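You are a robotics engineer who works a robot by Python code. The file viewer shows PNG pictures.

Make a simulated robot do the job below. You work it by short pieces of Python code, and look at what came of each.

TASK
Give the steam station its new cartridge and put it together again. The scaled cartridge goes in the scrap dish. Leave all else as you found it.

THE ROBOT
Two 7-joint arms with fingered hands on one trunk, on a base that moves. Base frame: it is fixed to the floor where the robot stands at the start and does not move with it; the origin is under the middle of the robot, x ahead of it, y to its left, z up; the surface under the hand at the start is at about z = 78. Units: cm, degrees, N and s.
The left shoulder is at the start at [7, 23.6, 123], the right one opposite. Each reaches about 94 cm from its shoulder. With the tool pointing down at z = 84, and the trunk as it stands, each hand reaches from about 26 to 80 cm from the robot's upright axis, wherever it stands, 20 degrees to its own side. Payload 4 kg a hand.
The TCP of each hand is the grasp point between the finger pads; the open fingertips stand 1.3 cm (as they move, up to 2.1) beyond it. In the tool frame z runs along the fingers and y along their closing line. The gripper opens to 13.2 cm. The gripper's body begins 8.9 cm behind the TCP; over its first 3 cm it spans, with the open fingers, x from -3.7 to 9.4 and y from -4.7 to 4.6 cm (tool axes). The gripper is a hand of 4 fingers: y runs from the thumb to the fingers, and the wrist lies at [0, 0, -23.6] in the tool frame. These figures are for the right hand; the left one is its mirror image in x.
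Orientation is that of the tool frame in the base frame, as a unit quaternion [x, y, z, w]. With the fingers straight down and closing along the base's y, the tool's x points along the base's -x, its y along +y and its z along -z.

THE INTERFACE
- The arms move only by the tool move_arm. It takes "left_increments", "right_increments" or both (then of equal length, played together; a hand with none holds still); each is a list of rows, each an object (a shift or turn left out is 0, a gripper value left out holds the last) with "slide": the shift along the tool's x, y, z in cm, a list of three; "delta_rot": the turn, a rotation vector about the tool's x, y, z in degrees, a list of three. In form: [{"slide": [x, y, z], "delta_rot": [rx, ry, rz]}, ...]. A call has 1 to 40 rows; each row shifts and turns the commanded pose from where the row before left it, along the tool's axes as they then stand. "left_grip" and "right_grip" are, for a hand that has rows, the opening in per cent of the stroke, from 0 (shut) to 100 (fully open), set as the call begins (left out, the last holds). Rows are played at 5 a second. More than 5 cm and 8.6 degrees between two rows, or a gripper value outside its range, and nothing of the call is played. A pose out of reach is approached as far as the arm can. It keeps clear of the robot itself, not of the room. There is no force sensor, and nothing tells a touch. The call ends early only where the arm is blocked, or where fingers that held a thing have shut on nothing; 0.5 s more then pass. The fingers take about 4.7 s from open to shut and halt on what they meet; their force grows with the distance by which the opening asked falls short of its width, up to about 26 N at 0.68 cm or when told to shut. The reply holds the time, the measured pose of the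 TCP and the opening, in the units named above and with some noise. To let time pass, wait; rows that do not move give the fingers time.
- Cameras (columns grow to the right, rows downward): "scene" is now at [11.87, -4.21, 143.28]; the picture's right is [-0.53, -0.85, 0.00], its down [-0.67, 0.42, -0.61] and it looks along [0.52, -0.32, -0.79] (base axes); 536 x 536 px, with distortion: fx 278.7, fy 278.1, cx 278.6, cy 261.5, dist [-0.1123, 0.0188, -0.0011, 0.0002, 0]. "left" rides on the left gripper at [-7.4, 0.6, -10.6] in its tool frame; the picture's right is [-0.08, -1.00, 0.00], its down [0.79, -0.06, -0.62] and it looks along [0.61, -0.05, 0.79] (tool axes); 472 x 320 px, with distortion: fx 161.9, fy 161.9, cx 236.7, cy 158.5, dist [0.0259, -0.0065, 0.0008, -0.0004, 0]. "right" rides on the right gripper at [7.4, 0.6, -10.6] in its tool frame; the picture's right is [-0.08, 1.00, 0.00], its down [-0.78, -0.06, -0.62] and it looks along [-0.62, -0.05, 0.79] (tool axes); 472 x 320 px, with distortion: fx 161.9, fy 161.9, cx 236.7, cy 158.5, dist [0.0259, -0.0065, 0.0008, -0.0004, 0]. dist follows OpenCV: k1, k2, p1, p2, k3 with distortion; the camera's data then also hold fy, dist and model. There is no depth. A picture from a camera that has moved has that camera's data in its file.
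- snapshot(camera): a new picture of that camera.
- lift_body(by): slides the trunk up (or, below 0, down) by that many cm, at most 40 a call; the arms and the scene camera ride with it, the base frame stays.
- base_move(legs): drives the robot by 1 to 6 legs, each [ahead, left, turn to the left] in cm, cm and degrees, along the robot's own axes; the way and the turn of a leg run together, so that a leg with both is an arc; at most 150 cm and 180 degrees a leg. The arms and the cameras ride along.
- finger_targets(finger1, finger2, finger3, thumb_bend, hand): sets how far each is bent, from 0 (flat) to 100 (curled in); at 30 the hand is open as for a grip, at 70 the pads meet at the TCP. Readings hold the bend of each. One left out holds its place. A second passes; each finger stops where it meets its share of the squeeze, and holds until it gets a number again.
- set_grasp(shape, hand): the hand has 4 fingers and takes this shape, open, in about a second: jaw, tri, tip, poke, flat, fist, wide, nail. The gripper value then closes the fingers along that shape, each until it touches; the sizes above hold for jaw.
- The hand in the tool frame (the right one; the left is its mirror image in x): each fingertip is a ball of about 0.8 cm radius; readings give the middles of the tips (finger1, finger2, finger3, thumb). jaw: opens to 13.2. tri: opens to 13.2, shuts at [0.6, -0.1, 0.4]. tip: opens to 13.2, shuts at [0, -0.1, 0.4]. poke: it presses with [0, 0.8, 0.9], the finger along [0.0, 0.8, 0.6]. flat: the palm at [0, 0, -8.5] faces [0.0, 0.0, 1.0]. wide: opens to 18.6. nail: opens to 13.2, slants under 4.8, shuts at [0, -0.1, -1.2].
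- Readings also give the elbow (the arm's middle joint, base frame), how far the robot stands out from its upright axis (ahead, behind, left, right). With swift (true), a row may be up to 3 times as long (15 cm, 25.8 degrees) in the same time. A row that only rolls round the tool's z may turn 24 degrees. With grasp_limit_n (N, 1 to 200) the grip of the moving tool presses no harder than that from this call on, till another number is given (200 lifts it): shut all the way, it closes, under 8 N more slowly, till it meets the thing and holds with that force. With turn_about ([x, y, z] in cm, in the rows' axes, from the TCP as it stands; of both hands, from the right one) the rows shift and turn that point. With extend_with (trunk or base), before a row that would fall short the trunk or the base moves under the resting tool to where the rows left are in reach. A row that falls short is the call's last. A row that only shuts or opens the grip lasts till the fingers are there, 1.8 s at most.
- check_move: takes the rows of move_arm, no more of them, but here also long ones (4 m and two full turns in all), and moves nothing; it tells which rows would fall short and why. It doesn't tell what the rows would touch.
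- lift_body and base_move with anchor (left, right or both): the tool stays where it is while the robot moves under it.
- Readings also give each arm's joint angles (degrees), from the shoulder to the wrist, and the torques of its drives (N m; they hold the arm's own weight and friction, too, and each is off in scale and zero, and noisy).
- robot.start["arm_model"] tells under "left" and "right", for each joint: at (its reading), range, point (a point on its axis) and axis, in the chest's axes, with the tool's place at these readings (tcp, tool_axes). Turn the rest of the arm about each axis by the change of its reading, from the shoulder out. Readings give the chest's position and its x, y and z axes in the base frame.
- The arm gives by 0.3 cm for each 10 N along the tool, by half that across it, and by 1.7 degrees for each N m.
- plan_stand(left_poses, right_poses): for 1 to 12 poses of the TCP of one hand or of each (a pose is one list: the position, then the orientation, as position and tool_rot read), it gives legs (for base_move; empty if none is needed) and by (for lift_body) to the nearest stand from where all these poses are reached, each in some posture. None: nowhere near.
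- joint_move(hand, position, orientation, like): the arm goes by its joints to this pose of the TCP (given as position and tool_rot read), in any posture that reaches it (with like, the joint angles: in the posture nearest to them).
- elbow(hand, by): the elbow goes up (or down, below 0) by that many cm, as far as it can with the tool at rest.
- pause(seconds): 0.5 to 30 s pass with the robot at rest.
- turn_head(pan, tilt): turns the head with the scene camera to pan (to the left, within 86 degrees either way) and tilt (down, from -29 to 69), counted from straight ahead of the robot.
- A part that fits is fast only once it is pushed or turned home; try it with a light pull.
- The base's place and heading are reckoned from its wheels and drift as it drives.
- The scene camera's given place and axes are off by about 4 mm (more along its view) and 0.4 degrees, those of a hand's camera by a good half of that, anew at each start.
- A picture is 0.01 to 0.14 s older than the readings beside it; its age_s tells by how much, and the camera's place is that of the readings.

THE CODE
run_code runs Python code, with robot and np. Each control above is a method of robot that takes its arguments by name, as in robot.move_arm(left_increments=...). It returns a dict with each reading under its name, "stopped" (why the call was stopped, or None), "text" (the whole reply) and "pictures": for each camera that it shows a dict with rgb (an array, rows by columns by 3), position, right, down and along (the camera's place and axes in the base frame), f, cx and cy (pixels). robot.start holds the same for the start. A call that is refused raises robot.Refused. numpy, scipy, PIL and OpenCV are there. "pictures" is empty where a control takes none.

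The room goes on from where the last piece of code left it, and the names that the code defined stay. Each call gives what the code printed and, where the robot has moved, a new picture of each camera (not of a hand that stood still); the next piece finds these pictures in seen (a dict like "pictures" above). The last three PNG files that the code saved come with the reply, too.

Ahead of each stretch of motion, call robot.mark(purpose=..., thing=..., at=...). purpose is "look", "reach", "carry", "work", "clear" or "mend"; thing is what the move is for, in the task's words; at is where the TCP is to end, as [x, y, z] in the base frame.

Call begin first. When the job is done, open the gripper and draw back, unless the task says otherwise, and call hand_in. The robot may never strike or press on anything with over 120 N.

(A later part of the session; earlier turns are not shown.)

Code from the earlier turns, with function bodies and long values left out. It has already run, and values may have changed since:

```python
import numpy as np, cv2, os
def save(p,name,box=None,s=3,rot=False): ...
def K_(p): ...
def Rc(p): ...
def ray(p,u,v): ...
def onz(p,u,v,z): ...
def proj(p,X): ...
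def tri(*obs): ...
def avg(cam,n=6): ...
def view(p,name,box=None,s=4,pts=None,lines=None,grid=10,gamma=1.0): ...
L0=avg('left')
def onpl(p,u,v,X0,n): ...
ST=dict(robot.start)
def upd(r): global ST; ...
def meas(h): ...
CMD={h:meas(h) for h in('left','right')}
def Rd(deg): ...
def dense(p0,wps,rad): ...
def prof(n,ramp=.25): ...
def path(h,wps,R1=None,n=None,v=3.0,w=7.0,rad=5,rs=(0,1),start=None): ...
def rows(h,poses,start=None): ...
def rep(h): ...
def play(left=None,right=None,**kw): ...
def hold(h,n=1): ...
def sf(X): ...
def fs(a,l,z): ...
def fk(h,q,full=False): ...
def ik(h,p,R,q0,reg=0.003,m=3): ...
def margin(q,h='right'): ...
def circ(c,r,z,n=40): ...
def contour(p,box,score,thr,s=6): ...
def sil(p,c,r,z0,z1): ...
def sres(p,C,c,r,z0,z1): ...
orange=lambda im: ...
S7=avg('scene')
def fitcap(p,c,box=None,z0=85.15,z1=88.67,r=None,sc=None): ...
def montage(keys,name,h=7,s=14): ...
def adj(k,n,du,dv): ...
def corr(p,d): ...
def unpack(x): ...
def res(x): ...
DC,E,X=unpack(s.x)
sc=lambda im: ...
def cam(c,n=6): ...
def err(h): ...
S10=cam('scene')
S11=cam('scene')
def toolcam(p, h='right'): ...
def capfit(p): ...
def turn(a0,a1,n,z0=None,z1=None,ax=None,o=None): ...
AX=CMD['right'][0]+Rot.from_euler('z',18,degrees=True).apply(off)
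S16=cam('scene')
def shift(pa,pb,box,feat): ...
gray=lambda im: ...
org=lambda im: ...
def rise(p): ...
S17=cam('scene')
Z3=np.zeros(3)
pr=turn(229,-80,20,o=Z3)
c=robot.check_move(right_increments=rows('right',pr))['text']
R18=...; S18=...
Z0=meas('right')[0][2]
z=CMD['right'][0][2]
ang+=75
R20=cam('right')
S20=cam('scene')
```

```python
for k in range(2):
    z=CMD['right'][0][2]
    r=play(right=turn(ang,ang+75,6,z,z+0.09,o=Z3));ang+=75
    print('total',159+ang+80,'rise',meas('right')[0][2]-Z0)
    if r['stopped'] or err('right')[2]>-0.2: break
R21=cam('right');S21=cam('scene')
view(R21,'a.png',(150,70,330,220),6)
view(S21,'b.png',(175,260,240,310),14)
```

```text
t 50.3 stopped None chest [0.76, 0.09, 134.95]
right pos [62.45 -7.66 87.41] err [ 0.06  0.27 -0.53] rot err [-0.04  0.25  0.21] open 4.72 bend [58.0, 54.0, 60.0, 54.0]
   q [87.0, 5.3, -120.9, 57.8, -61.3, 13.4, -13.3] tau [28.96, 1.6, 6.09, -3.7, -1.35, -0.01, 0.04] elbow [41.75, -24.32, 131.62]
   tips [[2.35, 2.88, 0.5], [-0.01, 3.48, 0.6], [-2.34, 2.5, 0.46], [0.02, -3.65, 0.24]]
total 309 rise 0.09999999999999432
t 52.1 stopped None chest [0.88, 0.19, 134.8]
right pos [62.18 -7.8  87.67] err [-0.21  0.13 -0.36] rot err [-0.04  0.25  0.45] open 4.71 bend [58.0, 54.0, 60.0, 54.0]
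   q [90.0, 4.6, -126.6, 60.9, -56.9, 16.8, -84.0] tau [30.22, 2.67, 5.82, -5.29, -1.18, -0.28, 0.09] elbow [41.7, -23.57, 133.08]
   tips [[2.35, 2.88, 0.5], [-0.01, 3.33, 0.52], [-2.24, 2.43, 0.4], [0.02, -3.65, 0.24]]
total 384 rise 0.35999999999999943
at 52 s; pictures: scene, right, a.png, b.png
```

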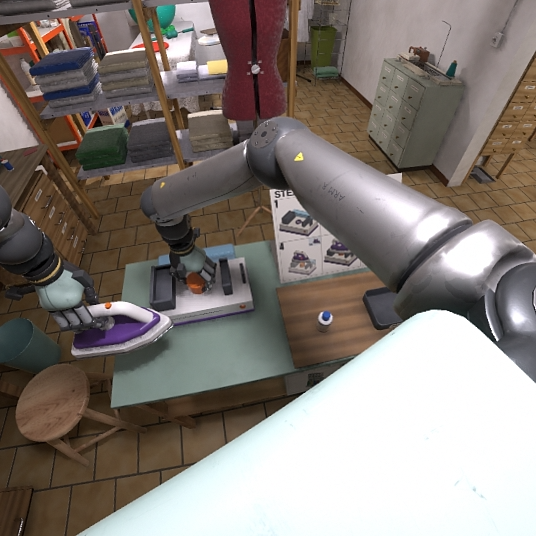

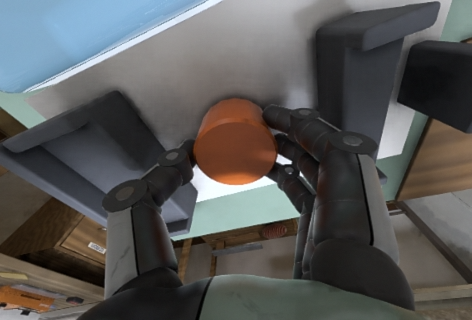

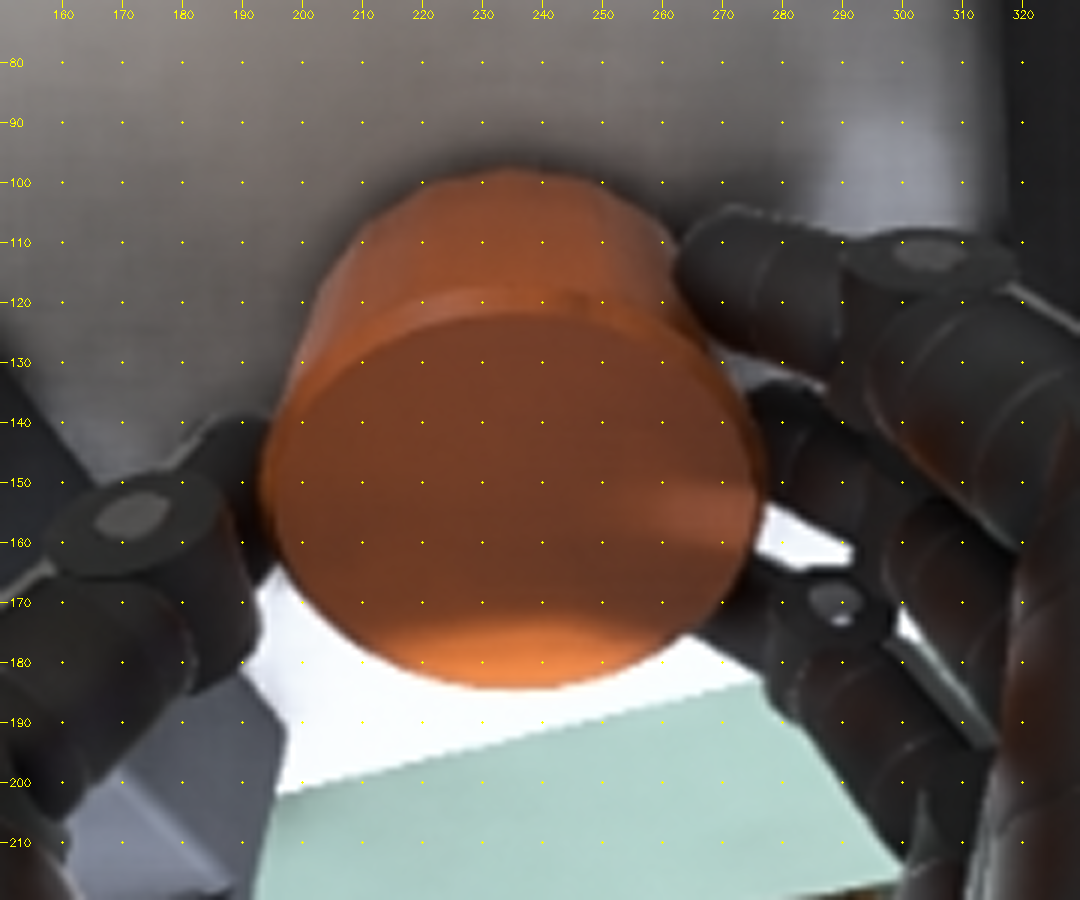

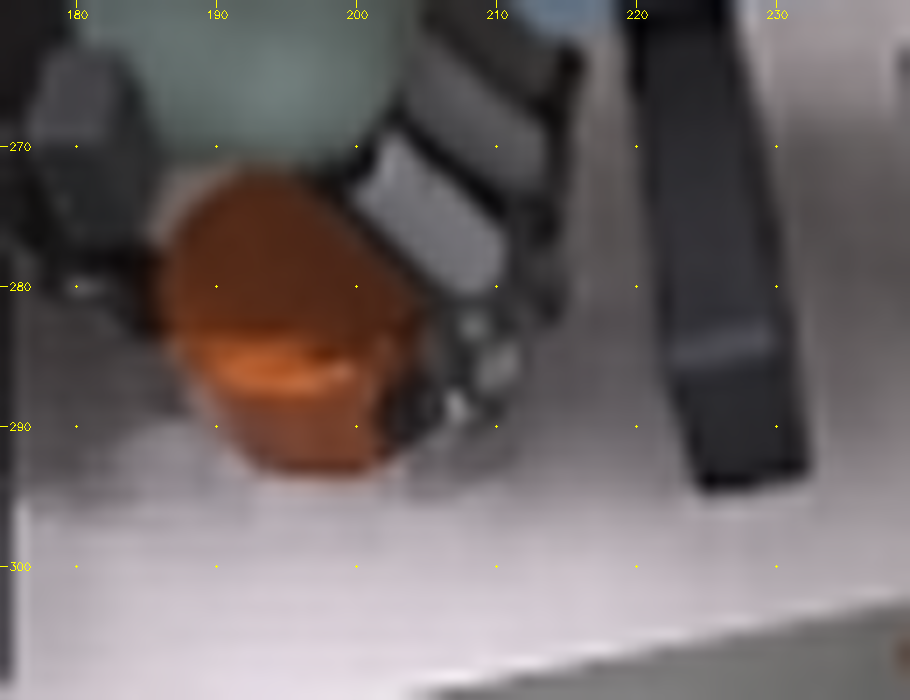

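```python
def stmove(p): return shift(S7,p,(236,298,258,316),gray)-shift(S7,p,(268,280,286,300),gray),shift(S7,p,(148,263,166,300),gray)-shift(S7,p,(118,257,140,272),gray)
for n,p in(('S10',S10),('S11',S11),('S16',S16),('S18',S18),('S20',S20),('S21',S21)): print(n,stmove(p))
z=CMD['right'][0][2]
r=play(right=turn(ang,229,7,z,z+0.2,o=Z3));ang=229
print('total',159+ang+80,'rise',meas('right')[0][2]-Z0)
R22=cam('right');S22=cam('scene');print(stmove(S22))
view(R22,'a.png',(150,70,330,220),6)
view(S22,'b.png',(175,260,240,310),14)
```

```text
Traceback (most recent call last):
  File "code31", line 3, in <module>
    for n,p in(('S10',S10),('S11',S11),('S16',S16),('S18',S18),('S20',S20),('S21',S21)): print(n,stmove(p))
                                                                                                 ~~~~~~^^^
  File "code31", line 2, in stmove
    def stmove(p): return shift(S7,p,(236,298,258,316),gray)-shift(S7,p,(268,280,286,300),gray),shift(S7,p,(148,263,166,300),gray)-shift(S7,p,(118,257,140,272),gray)
                                                             ~~~~~^^^^^^^^^^^^^^^^^^^^^^^^^^^^^
  File "code26", line 6, in shift
    cc,W=cv2.findTransformECC(T,b.astype(np.float32),W,cv2.MOTION_TRANSLATION,(3,200,1e-7),None,3)
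         ~~~~~~~~~~~~~~~~~~~~^^^^^^^^^^^^^^^^^^^^^^^^^^^^^^^^^^^^^^^^^^^^^^^^^^^^^^^^^^^^^^^^^^^^^
cv2.error: OpenCV(4.12.0) /io/opencv/modules/video/src/ecc.cpp:589: error: (-7:Iterations do not converge) The algorithm stopped before its convergence. The correlation is going to be minimized. Images may be uncorrelated or non-overlapped in function 'findTransformECC'
at 52 s; pictures: none, as the robot has not moved
```

```python
def stmove(p):
    o=[]
    for b in((236,300,258,316),(148,263,162,300),(116,257,140,280),(100,395,125,415),(285,355,305,375)):
        try:o.append(shift(S7,p,b,gray))
        except Exception:o.append(np.full(2,np.nan))
    return o
for n,p in(('S10',S10),('S11',S11),('S16',S16),('S18',S18),('S20',S20),('S21',S21)): print(n,*stmove(p))
view(S21,'a.png',(110,225,290,335),7)
```

```text
S10 [0.68 0.08] [ 0.24 -0.69] [-0.05 -0.13] [0.26 0.11] [-18.79   4.35]
S11 [1.32 0.5 ] [ 0.46 -0.39] [-0.26 -0.31] [0.25 0.8 ] [-17.41   4.79]
S16 [0.71 0.25] [ 0.32 -0.48] [-0.08 -0.15] [0.27 0.27] [-18.42   4.39]
S18 [0.7  0.22] [ 0.71 -0.21] [0.21 0.14] [0.39 0.14] [-17.07   3.85]
S20 [0.91 0.21] [ 0.62 -0.46] [-0.15 -0.16] [0.23 0.42] [-17.13   4.21]
S21 [ 0.91 -0.24] [ 0.21 -1.12] [-0.3  -0.54] [-0.12 -0.05] [-18.1    3.93]
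at 52 s; pictures: a.png
```

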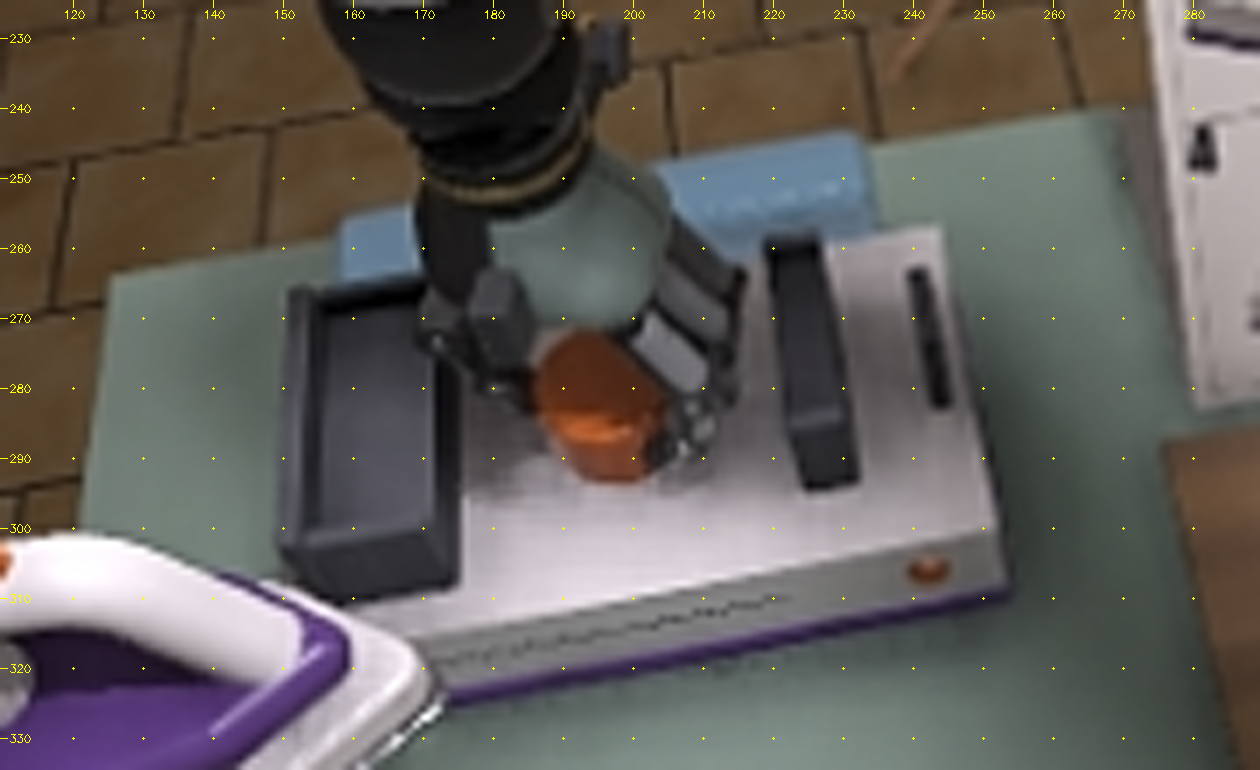

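```python
z=CMD['right'][0][2]
r=play(right=turn(ang,229,7,z,z+0.25,o=Z3));ang=229
print('total',159+ang+80,'rise',meas('right')[0][2]-Z0)
R22=cam('right');S22=cam('scene');print(stmove(S22))
view(R22,'a.png',(150,70,330,220),6)
view(S22,'b.png',(175,260,240,310),14)
```

```text
t 53.9 stopped None chest [0.91, 0.03, 135.01]
right pos [62.35 -7.93 87.71] err [-0.04 -0.   -0.57] rot err [-0.14  0.31 -0.23] open 4.65 bend [58.0, 54.0, 60.0, 54.0]
   q [94.0, 1.9, -136.8, 63.6, -47.9, 22.4, -160.0] tau [34.18, 1.21, 8.45, -7.53, 0.31, -0.19, 0.12] elbow [41.75, -22.31, 135.5]
   tips [[2.35, 2.88, 0.5], [-0.01, 3.33, 0.52], [-2.31, 2.37, 0.68], [0.02, -3.65, 0.24]]
total 468 rise 0.3999999999999915
[array([0.95, 0.53]), array([ 0.44, -0.23]), array([-0.02,  0.07]), array([0.41, 0.49]), array([-18.73,   4.73])]
at 54 s; pictures: scene, right, a.png, b.png
```

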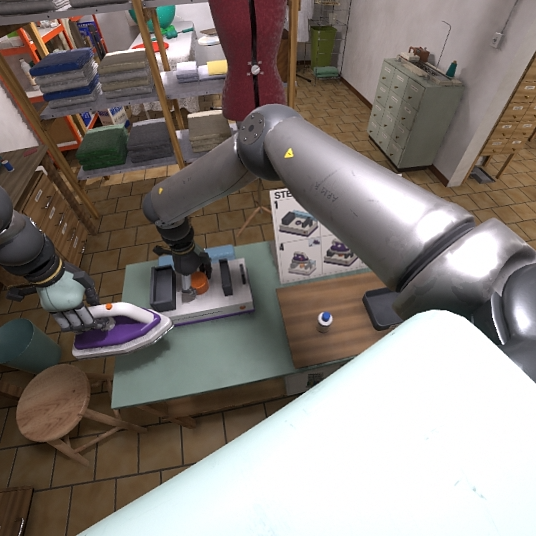

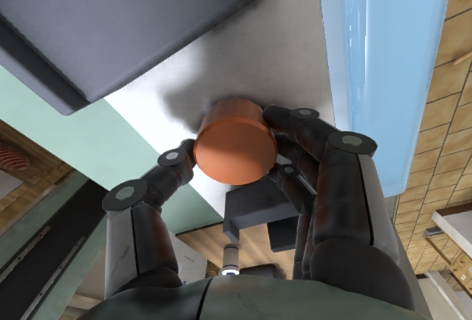

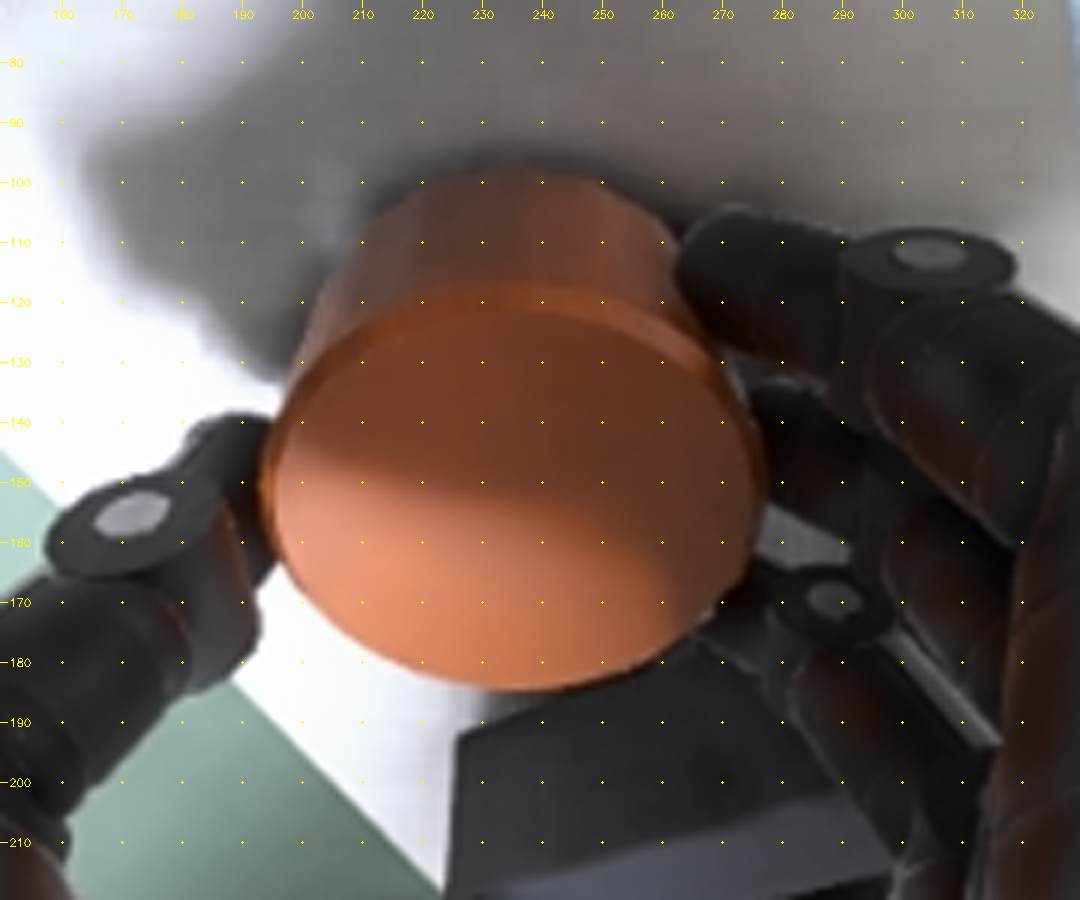

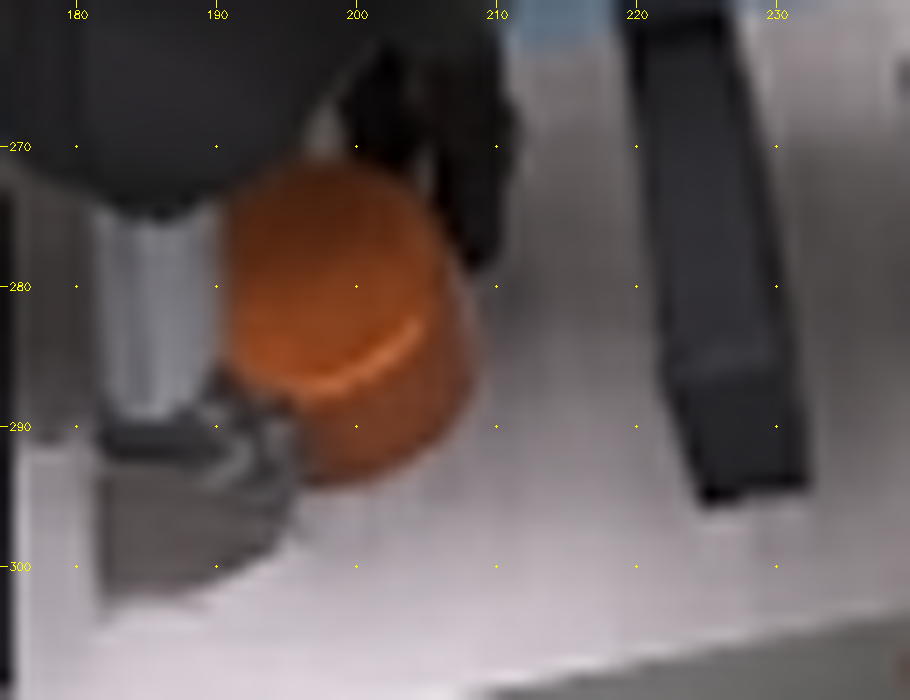

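```python
r=play(right=path('right',[[AX[0],AX[1]+0.05,87.55]],n=4),right_grip=54)
if ST['right_opening']<6.7: r=play(right=hold('right'),right_grip=54)
AX=AX+[0.03,0.08,0]
pr=turn(229,-80,20,o=Z3)
c=robot.check_move(right_increments=rows('right',pr))['text'];print(c)
if 'every row' in c and ST['right_opening']>6.7:
    r=play(right=pr)
    R23=cam('right');S23=cam('scene')
    view(R23,'a.png',(150,70,330,220),6)
    view(S23,'b.png',(175,260,240,310),14)
    view(S18,'c.png',(175,260,240,310),14)
    print(capfit(R18),capfit(R23))
```

```text
t 55.1 stopped None chest [0.77, -0.01, 135.03]
right pos [62.41 -7.86 87.72] err [0.02 0.02 0.17] rot err [-0.1   0.21 -0.23] open 7.18 bend [50.0, 48.0, 49.0, 48.0]
   q [93.7, 1.7, -136.9, 63.1, -47.7, 22.6, -160.1] tau [24.77, 0.98, 5.41, -3.99, -0.01, 0.08, 0.13] elbow [41.84, -22.43, 134.92]
   tips [[2.29, 4.18, 0.56], [0.07, 4.52, 0.43], [-2.35, 4.1, 0.53], [0.02, -4.71, 0.4]]
every row is in reach
right fingertips at the last pose, as now bent (base frame): [[66.1, -4.9, 87.0], [66.8, -7.1, 87.1], [66.9, -9.4, 87.1], [57.7, -8.7, 87.2]]
t 59.4 stopped None chest [0.69, 0.16, 134.88]
right pos [62.4  -7.92 87.58] err [-0.02 -0.07  0.03] rot err [-0.03  0.32  0.14] open 7.21 bend [48.0, 48.0, 48.0, 48.0]
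   q [73.6, 7.5, -88.3, 48.4, -78.8, -11.7, 119.3] tau [24.2, -0.82, 6.3, 0.57, 0.01, 0.12, 0.11] elbow [40.57, -24.89, 125.12]
   tips [[2.27, 4.31, 0.52], [-0.04, 4.41, 0.45], [-2.28, 4.39, 0.5], [-0.1, -4.6, 0.4]]
[ 0.02 -0.22 -2.33] [ 0.1  -0.1  -2.19]
at 59 s; pictures: scene, right, a.png, b.png, c.png
```

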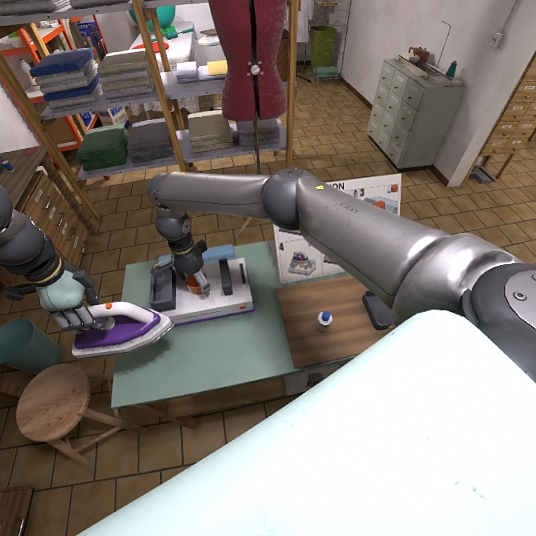

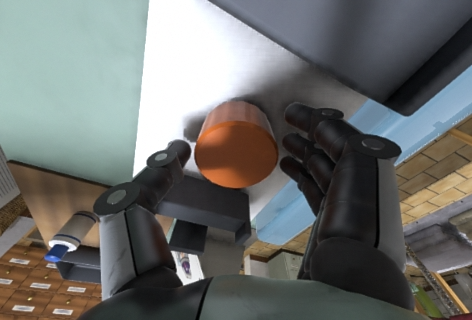

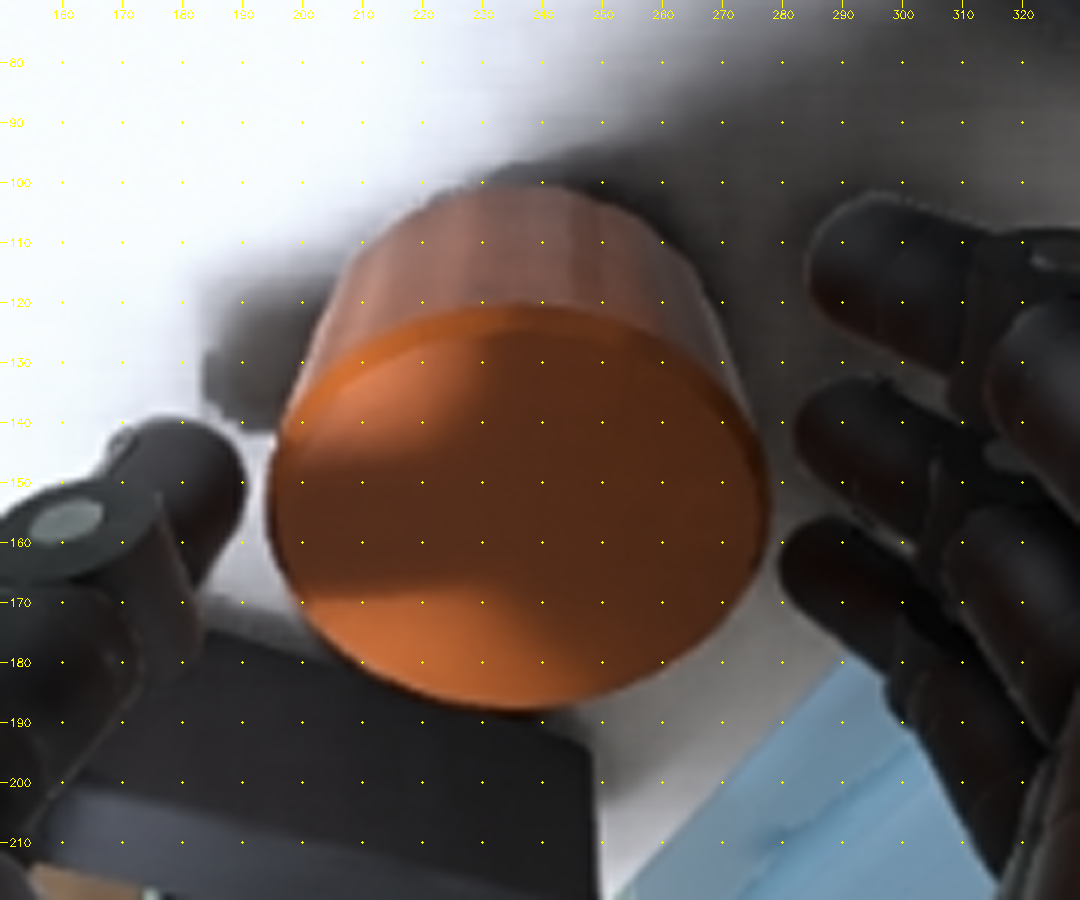

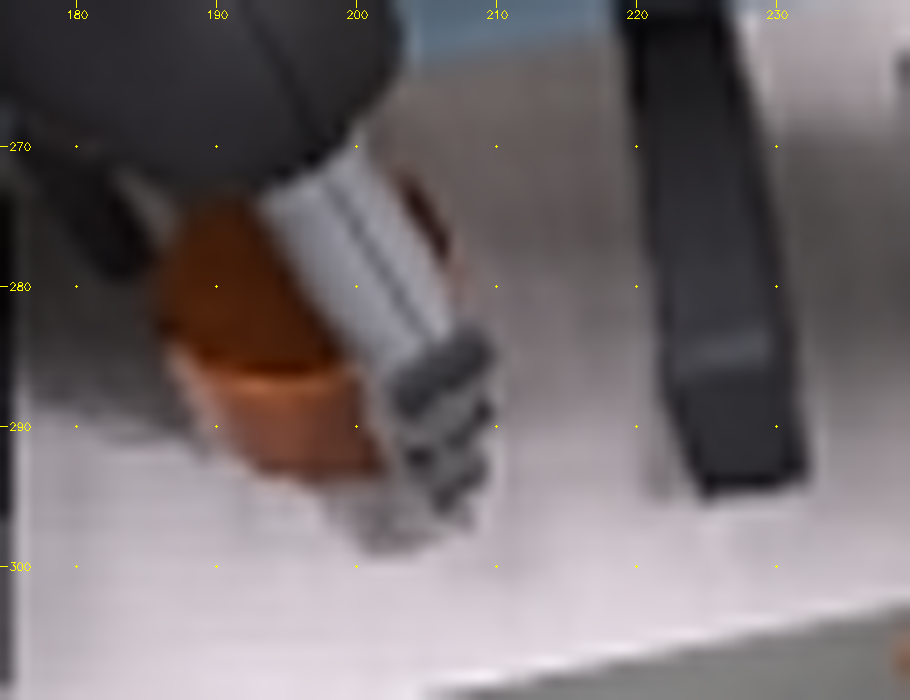

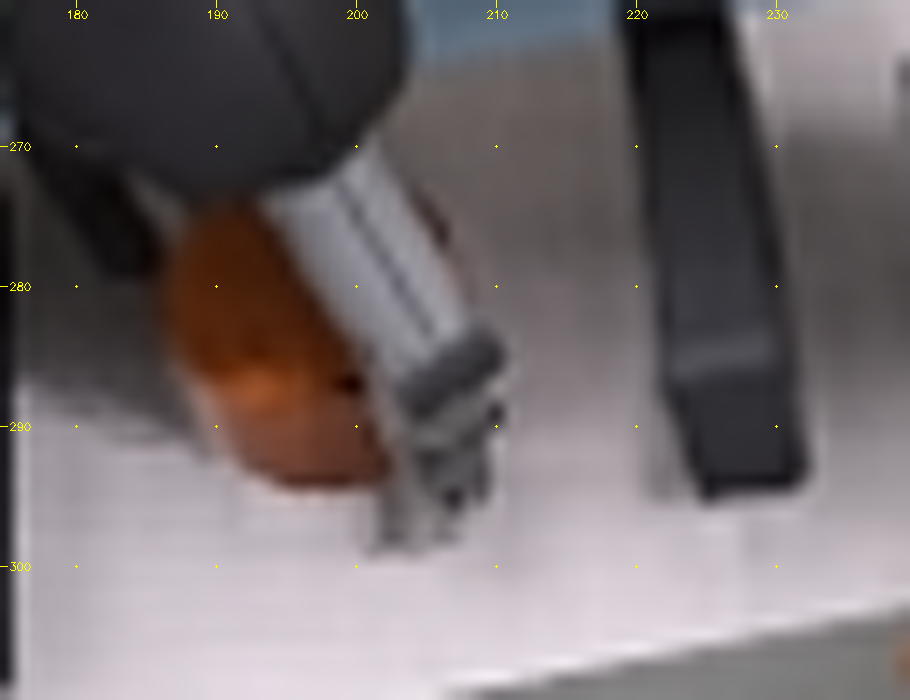

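```python
r=play(right=hold('right'),right_grip=0)
R24=cam('right');Z0=meas('right')[0][2];ang=-80
for k in range(3):
    z=CMD['right'][0][2];da=(95,90,90)[k]
    r=play(right=turn(ang,ang+da,7,z,z+(0.58 if k==0 else .1),o=Z3));ang+=da
    print('total',468+ang+80,'rise',meas('right')[0][2]-Z0)
    if r['stopped'] or err('right')[2]>-0.25: break
R25=cam('right');S25=cam('scene')
view(R25,'a.png',(150,70,330,220),6)
view(S25,'b.png',(175,260,240,310),14)
```

```text
t 61.6 stopped None chest [0.7, 0.16, 134.88]
right pos [62.4  -7.92 87.54] err [-0.02 -0.07 -0.01] rot err [-0.1   0.24 -0.02] open 4.7 bend [59.0, 54.0, 59.0, 54.0]
   q [73.6, 7.6, -88.2, 48.4, -78.8, -11.8, 119.4] tau [25.18, -0.38, 6.75, 0.1, -0.22, -0.1, 0.13] elbow [40.57, -24.89, 125.12]
   tips [[2.29, 2.65, 0.45], [0.0, 3.33, 0.52], [-2.31, 2.65, 0.5], [0.0, -3.51, 0.33]]
t 63.6 stopped None chest [0.86, -0.0, 134.96]
right pos [62.28 -7.84 87.64] err [-0.14  0.01 -0.49] rot err [-0.14  0.21 -0.05] open 4.7 bend [59.0, 54.0, 59.0, 54.0]
   q [81.4, 7.2, -107.3, 54.2, -70.1, 3.4, 34.0] tau [33.26, 0.11, 9.11, -2.9, 0.28, -0.22, -0.02] elbow [41.03, -24.56, 128.62]
   tips [[2.31, 2.67, 0.53], [-0.02, 3.46, 0.54], [-2.31, 2.65, 0.5], [0.0, -3.51, 0.33]]
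total 563 rise 0.09999999999999432
t 65.4 stopped None chest [0.88, 0.12, 135.06]
right pos [62.45 -7.87 87.76] err [ 0.03 -0.02 -0.47] rot err [-0.02  0.16  0.11] open 4.69 bend [59.0, 54.0, 59.0, 54.0]
   q [89.5, 4.7, -126.0, 60.4, -57.3, 16.4, -44.5] tau [34.1, -0.03, 9.5, -5.55, -0.11, 0.02, 0.15] elbow [41.9, -23.84, 132.94]
   tips [[2.31, 2.67, 0.53], [-0.02, 3.46, 0.54], [-2.32, 2.72, 0.52], [0.0, -3.51, 0.33]]
total 653 rise 0.21999999999999886
t 67.2 stopped None chest [0.74, 0.15, 134.97]
right pos [62.45 -7.89 88.46] err [ 0.03 -0.04  0.13] rot err [ 0.1   0.13 -0.18] open 4.68 bend [59.0, 54.0, 59.0, 54.0]
   q [90.8, 4.7, -127.3, 61.3, -56.4, 17.4, -133.1] tau [24.99, 0.83, 6.63, -3.13, -0.01, 0.08, 0.15] elbow [41.58, -23.86, 133.65]
   tips [[2.31, 2.67, 0.53], [-0.02, 3.46, 0.54], [-2.31, 2.57, 0.5], [0.0, -3.51, 0.33]]
total 743 rise 0.9199999999999875
at 67 s; pictures: scene, right, a.png, b.png
```

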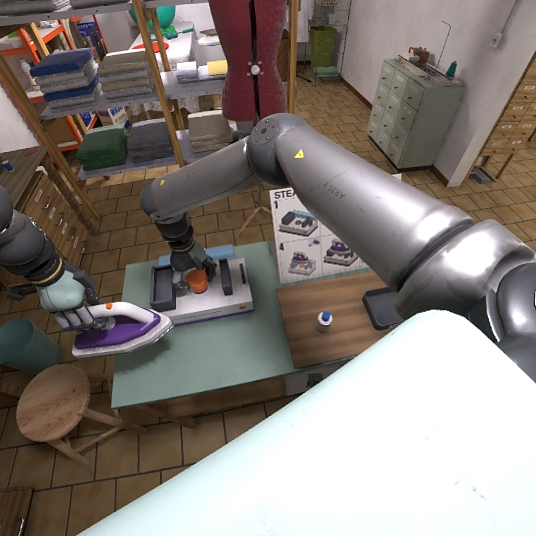

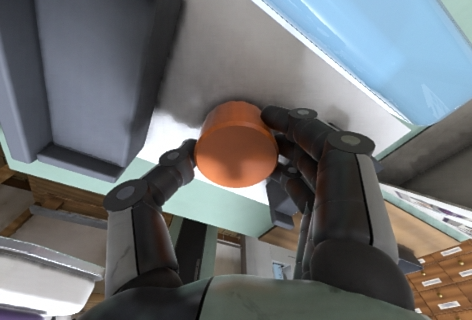

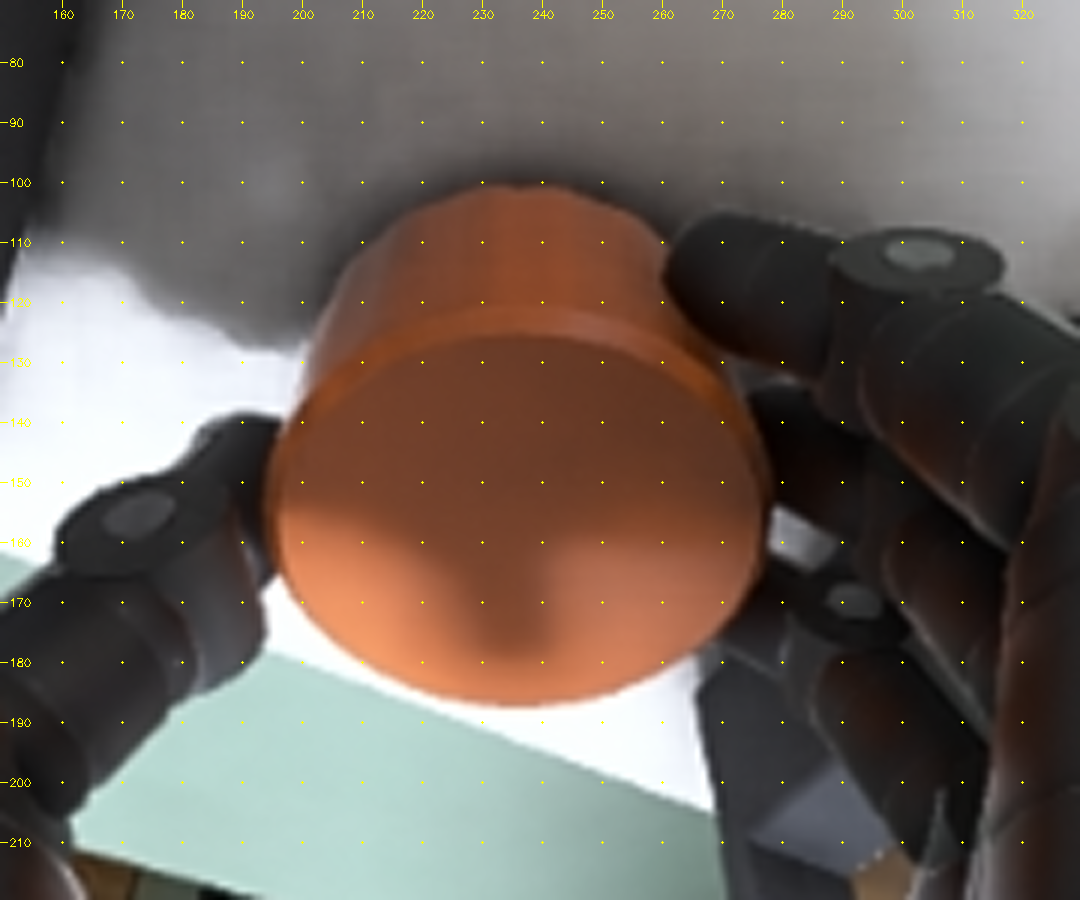

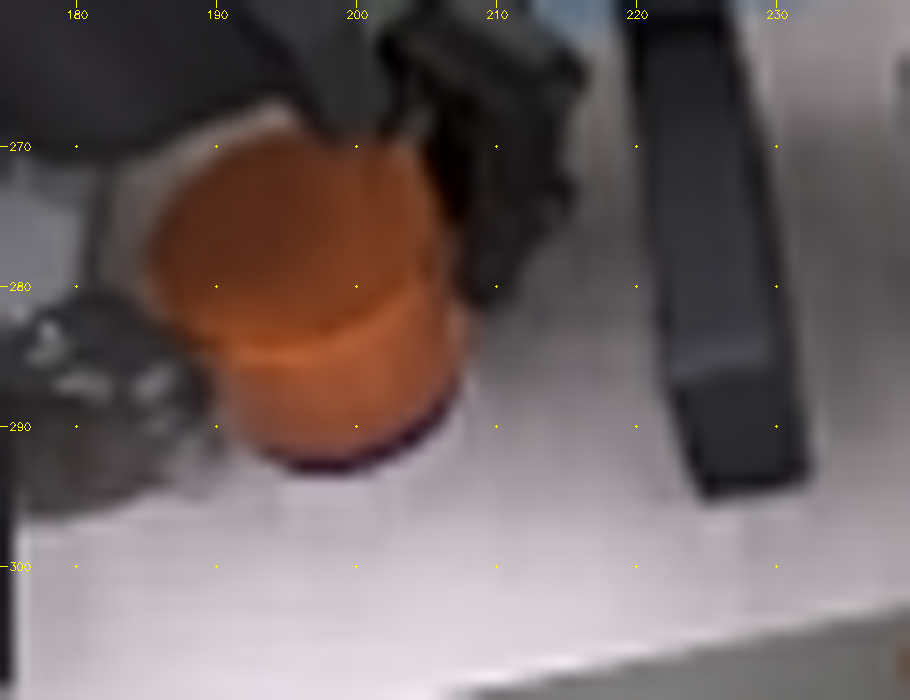

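```python
SOCK=np.array([62.42,-7.85,0])
CP=fs(-19,0,80.05);print(CP)
robot.mark(purpose='carry',thing='orange cap over the cartridge',at=[float(v) for v in CP])
pr=path('right',[[SOCK[0],SOCK[1],95.5],[CP[0],CP[1],93.5],CP+[0,0,0.0]],Rd(160),rad=[4,7],v=2.8,rs=(.15,.85))
for p,R in pr: print(sf(p))
c=robot.check_move(right_increments=rows('right',pr))['text'];print(c)
if 'every row' in c:
    r=play(right=pr)
    R26=cam('right');S26=cam('scene',10)
    view(R26,'a.png',None,3,grid=20)
    view(S26,'b.png',(140,240,290,370),7)
```

```text
[ 40.01 -14.88  80.05]
[-0.35 14.28 88.83]
[-0.35 14.28 89.88]
[-0.35 14.28 91.51]
[-0.68 14.02 93.63]
[-2.35 12.74 95.11]
[-4.46 11.12 95.06]
[-6.58  9.51 94.83]
[-8.7   7.89 94.6 ]
[-10.81   6.27  94.38]
[-12.93   4.65  94.15]
[-15.03   3.04  93.76]
[-16.94   1.58  92.64]
[-18.31   0.53  90.63]
[-18.91   0.07  88.08]
[-19.     0.    85.41]
[-19.     0.    83.23]
[-19.    0.   81.6]
[-19.     0.    80.55]
[-19.     0.    80.05]
every row is in reach
right fingertips at the last pose, as now bent (base frame): [[41.2, -18.2, 79.6], [38.7, -18.2, 79.6], [36.9, -16.5, 79.6], [41.1, -11.6, 79.8]]
t 71.4 stopped None chest [0.63, 0.01, 134.9]
right pos [ 40.13 -14.94  80.23] err [ 0.12 -0.06  0.18] rot err [-0.15 -0.21  0.08] open 4.68 bend [59.0, 54.0, 59.0, 54.0]
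   q [81.6, 28.4, -125.9, 107.2, -53.0, -18.5, -85.0] tau [17.63, 0.43, 5.78, 0.65, -0.11, 0.2, 0.15] elbow [38.35, -37.74, 128.48]
   tips [[2.31, 2.67, 0.53], [-0.02, 3.46, 0.54], [-2.31, 2.57, 0.5], [0.0, -3.51, 0.33]]
at 71 s; pictures: scene, right, a.png, b.png
```

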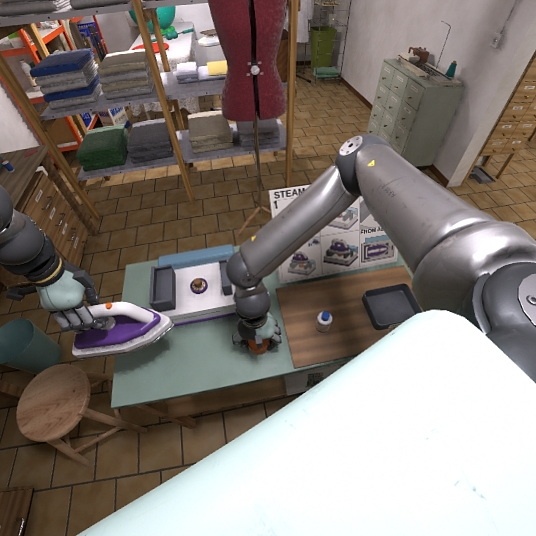

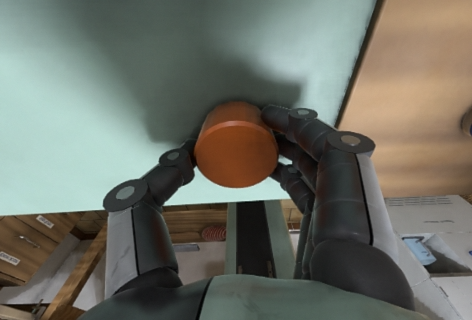

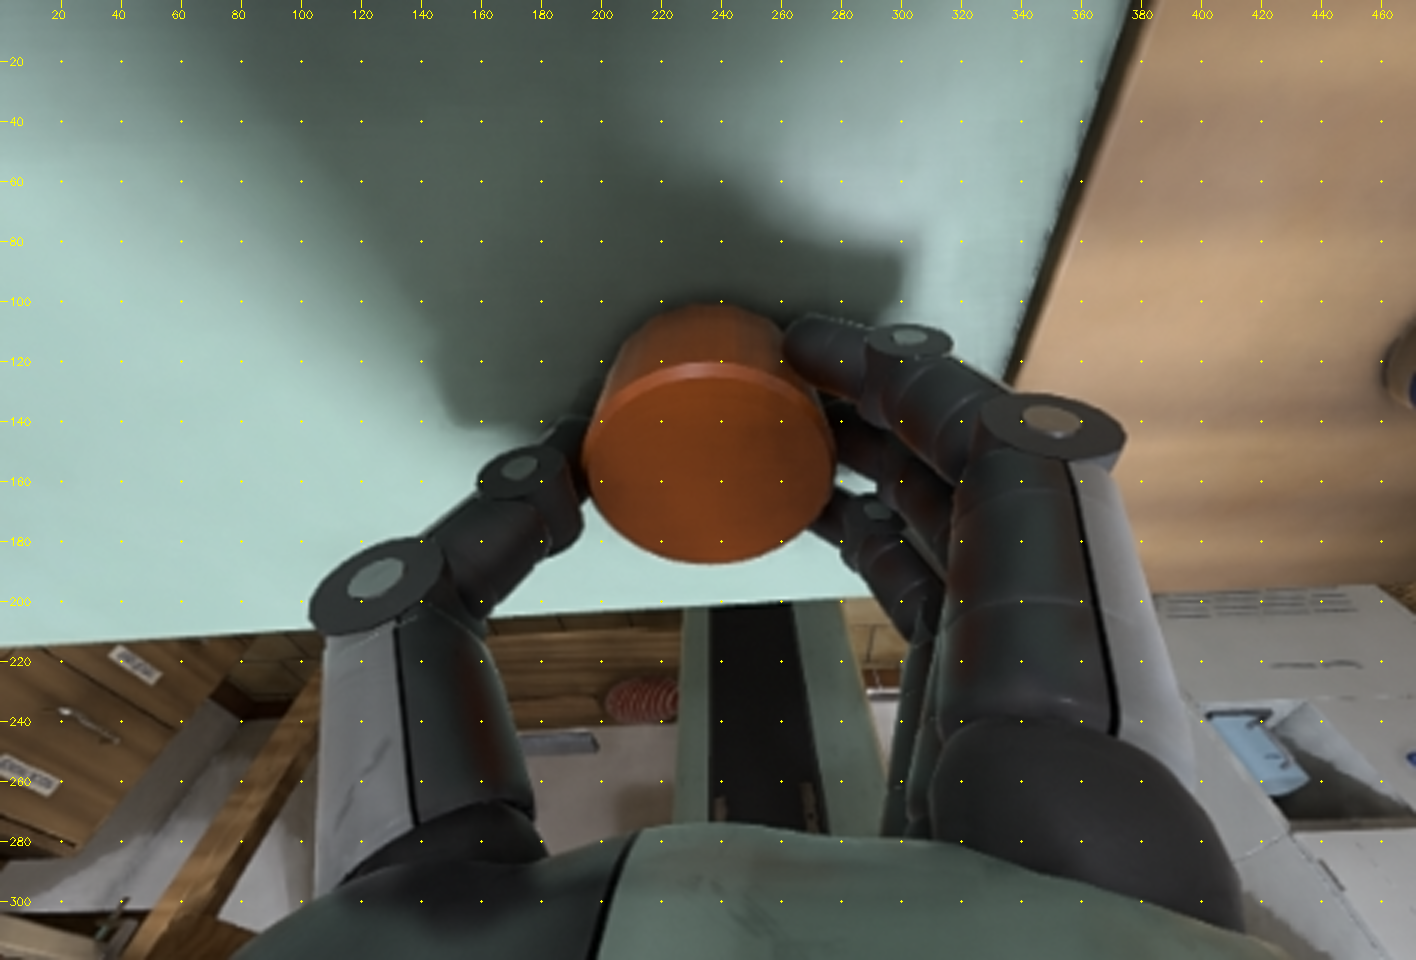

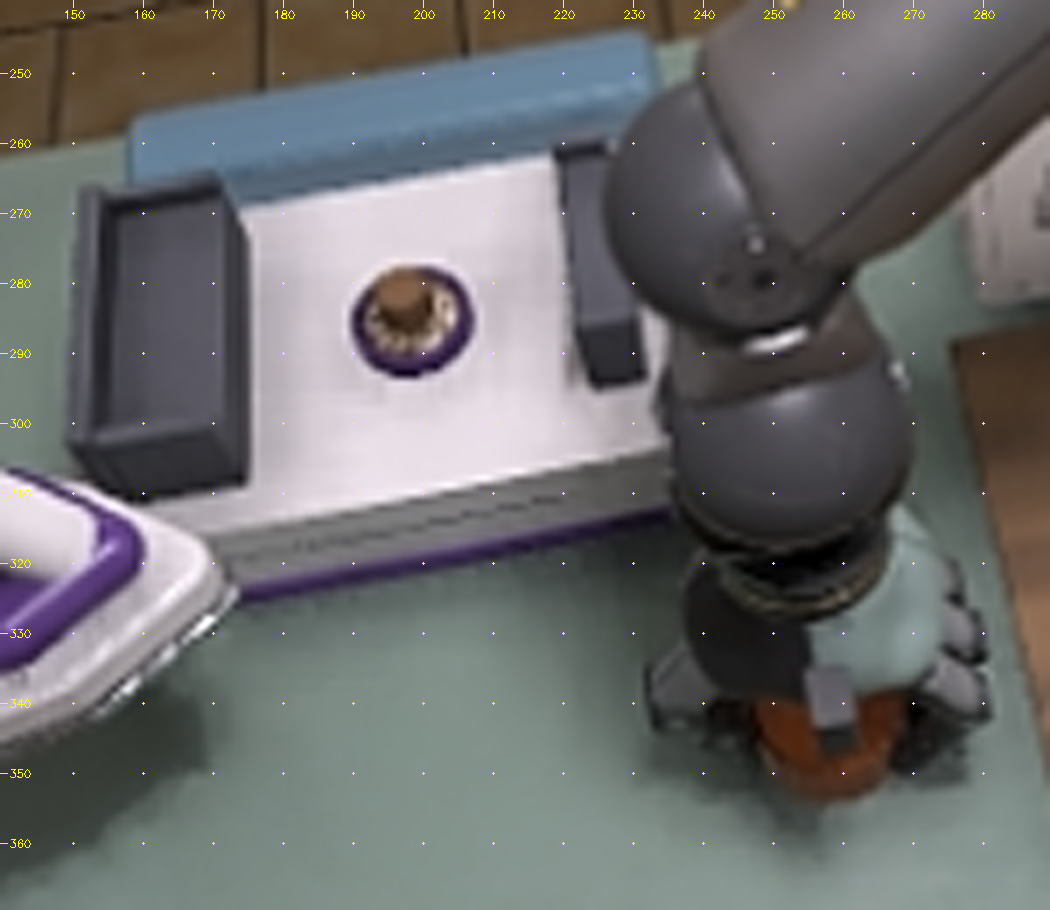

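```python
CP_MEAS=meas('right')
robot.mark(purpose='clear',thing='orange cap over the cartridge',at=[float(v) for v in CP+[0,0,5]])
r=play(right=hold('right'),right_grip=55)
R27=cam('right',3)
robot.mark(purpose='reach',thing='scaled cartridge',at=[62.42,-7.85,87.4])
if ST['right_opening']>6.6:
    r=play(right=path('right',[[CP[0],CP[1],92.5],[SOCK[0],SOCK[1],94.5],[SOCK[0],SOCK[1],91]],rad=[7,3],v=3.2))
    R28=cam('right');S28=cam('scene',10)
    x=SOCK
    ln=[circ(x,.95,87.8),circ(x,1.85,85.7),circ(x,2.5,85.7)]
    view(R28,'a.png',(180,80,300,180),9,lines=ln)
    view(S28,'b.png',(175,260,240,310),14,lines=ln)
    L0c=corr(L0,DC['L']);x=[34.43,-33.27]
    view(L0c,'c.png',(390,110,472,170),12,lines=[circ(x,.95,86.72),circ(x,1.85,84.6),circ(x,1.85,78.67)])
```

```text
t 73.4 stopped None chest [0.68, -0.0, 134.9]
right pos [ 40.06 -14.9   79.96] err [ 0.05 -0.02 -0.09] rot err [-0.25 -0.07  0.08] open 7.3 bend [48.0, 48.0, 48.0, 48.0]
   q [81.4, 28.1, -126.0, 106.8, -53.0, -18.5, -85.1] tau [17.82, 0.15, 6.85, 1.11, -0.05, 0.2, 0.08] elbow [38.27, -37.82, 128.27]
   tips [[2.33, 4.5, 0.48], [0.01, 4.52, 0.48], [-2.27, 4.46, 0.54], [0.04, -4.59, 0.31]]
t 77.4 stopped None chest [0.75, 0.09, 134.98]
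right pos [62.48 -7.71 90.93] err [ 0.06  0.14 -0.07] rot err [-0.27 -0.19  0.08] open 7.3 bend [48.0, 48.0, 48.0, 48.0]
   q [91.1, 6.8, -120.2, 62.5, -63.2, 13.9, -101.2] tau [24.81, 0.45, 6.86, -2.71, -0.05, 0.12, 0.07] elbow [41.9, -24.99, 133.93]
   tips [[2.33, 4.5, 0.48], [0.01, 4.52, 0.48], [-2.27, 4.46, 0.54], [0.04, -4.59, 0.31]]
at 77 s; pictures: scene, right, a.png, b.png, c.png
```

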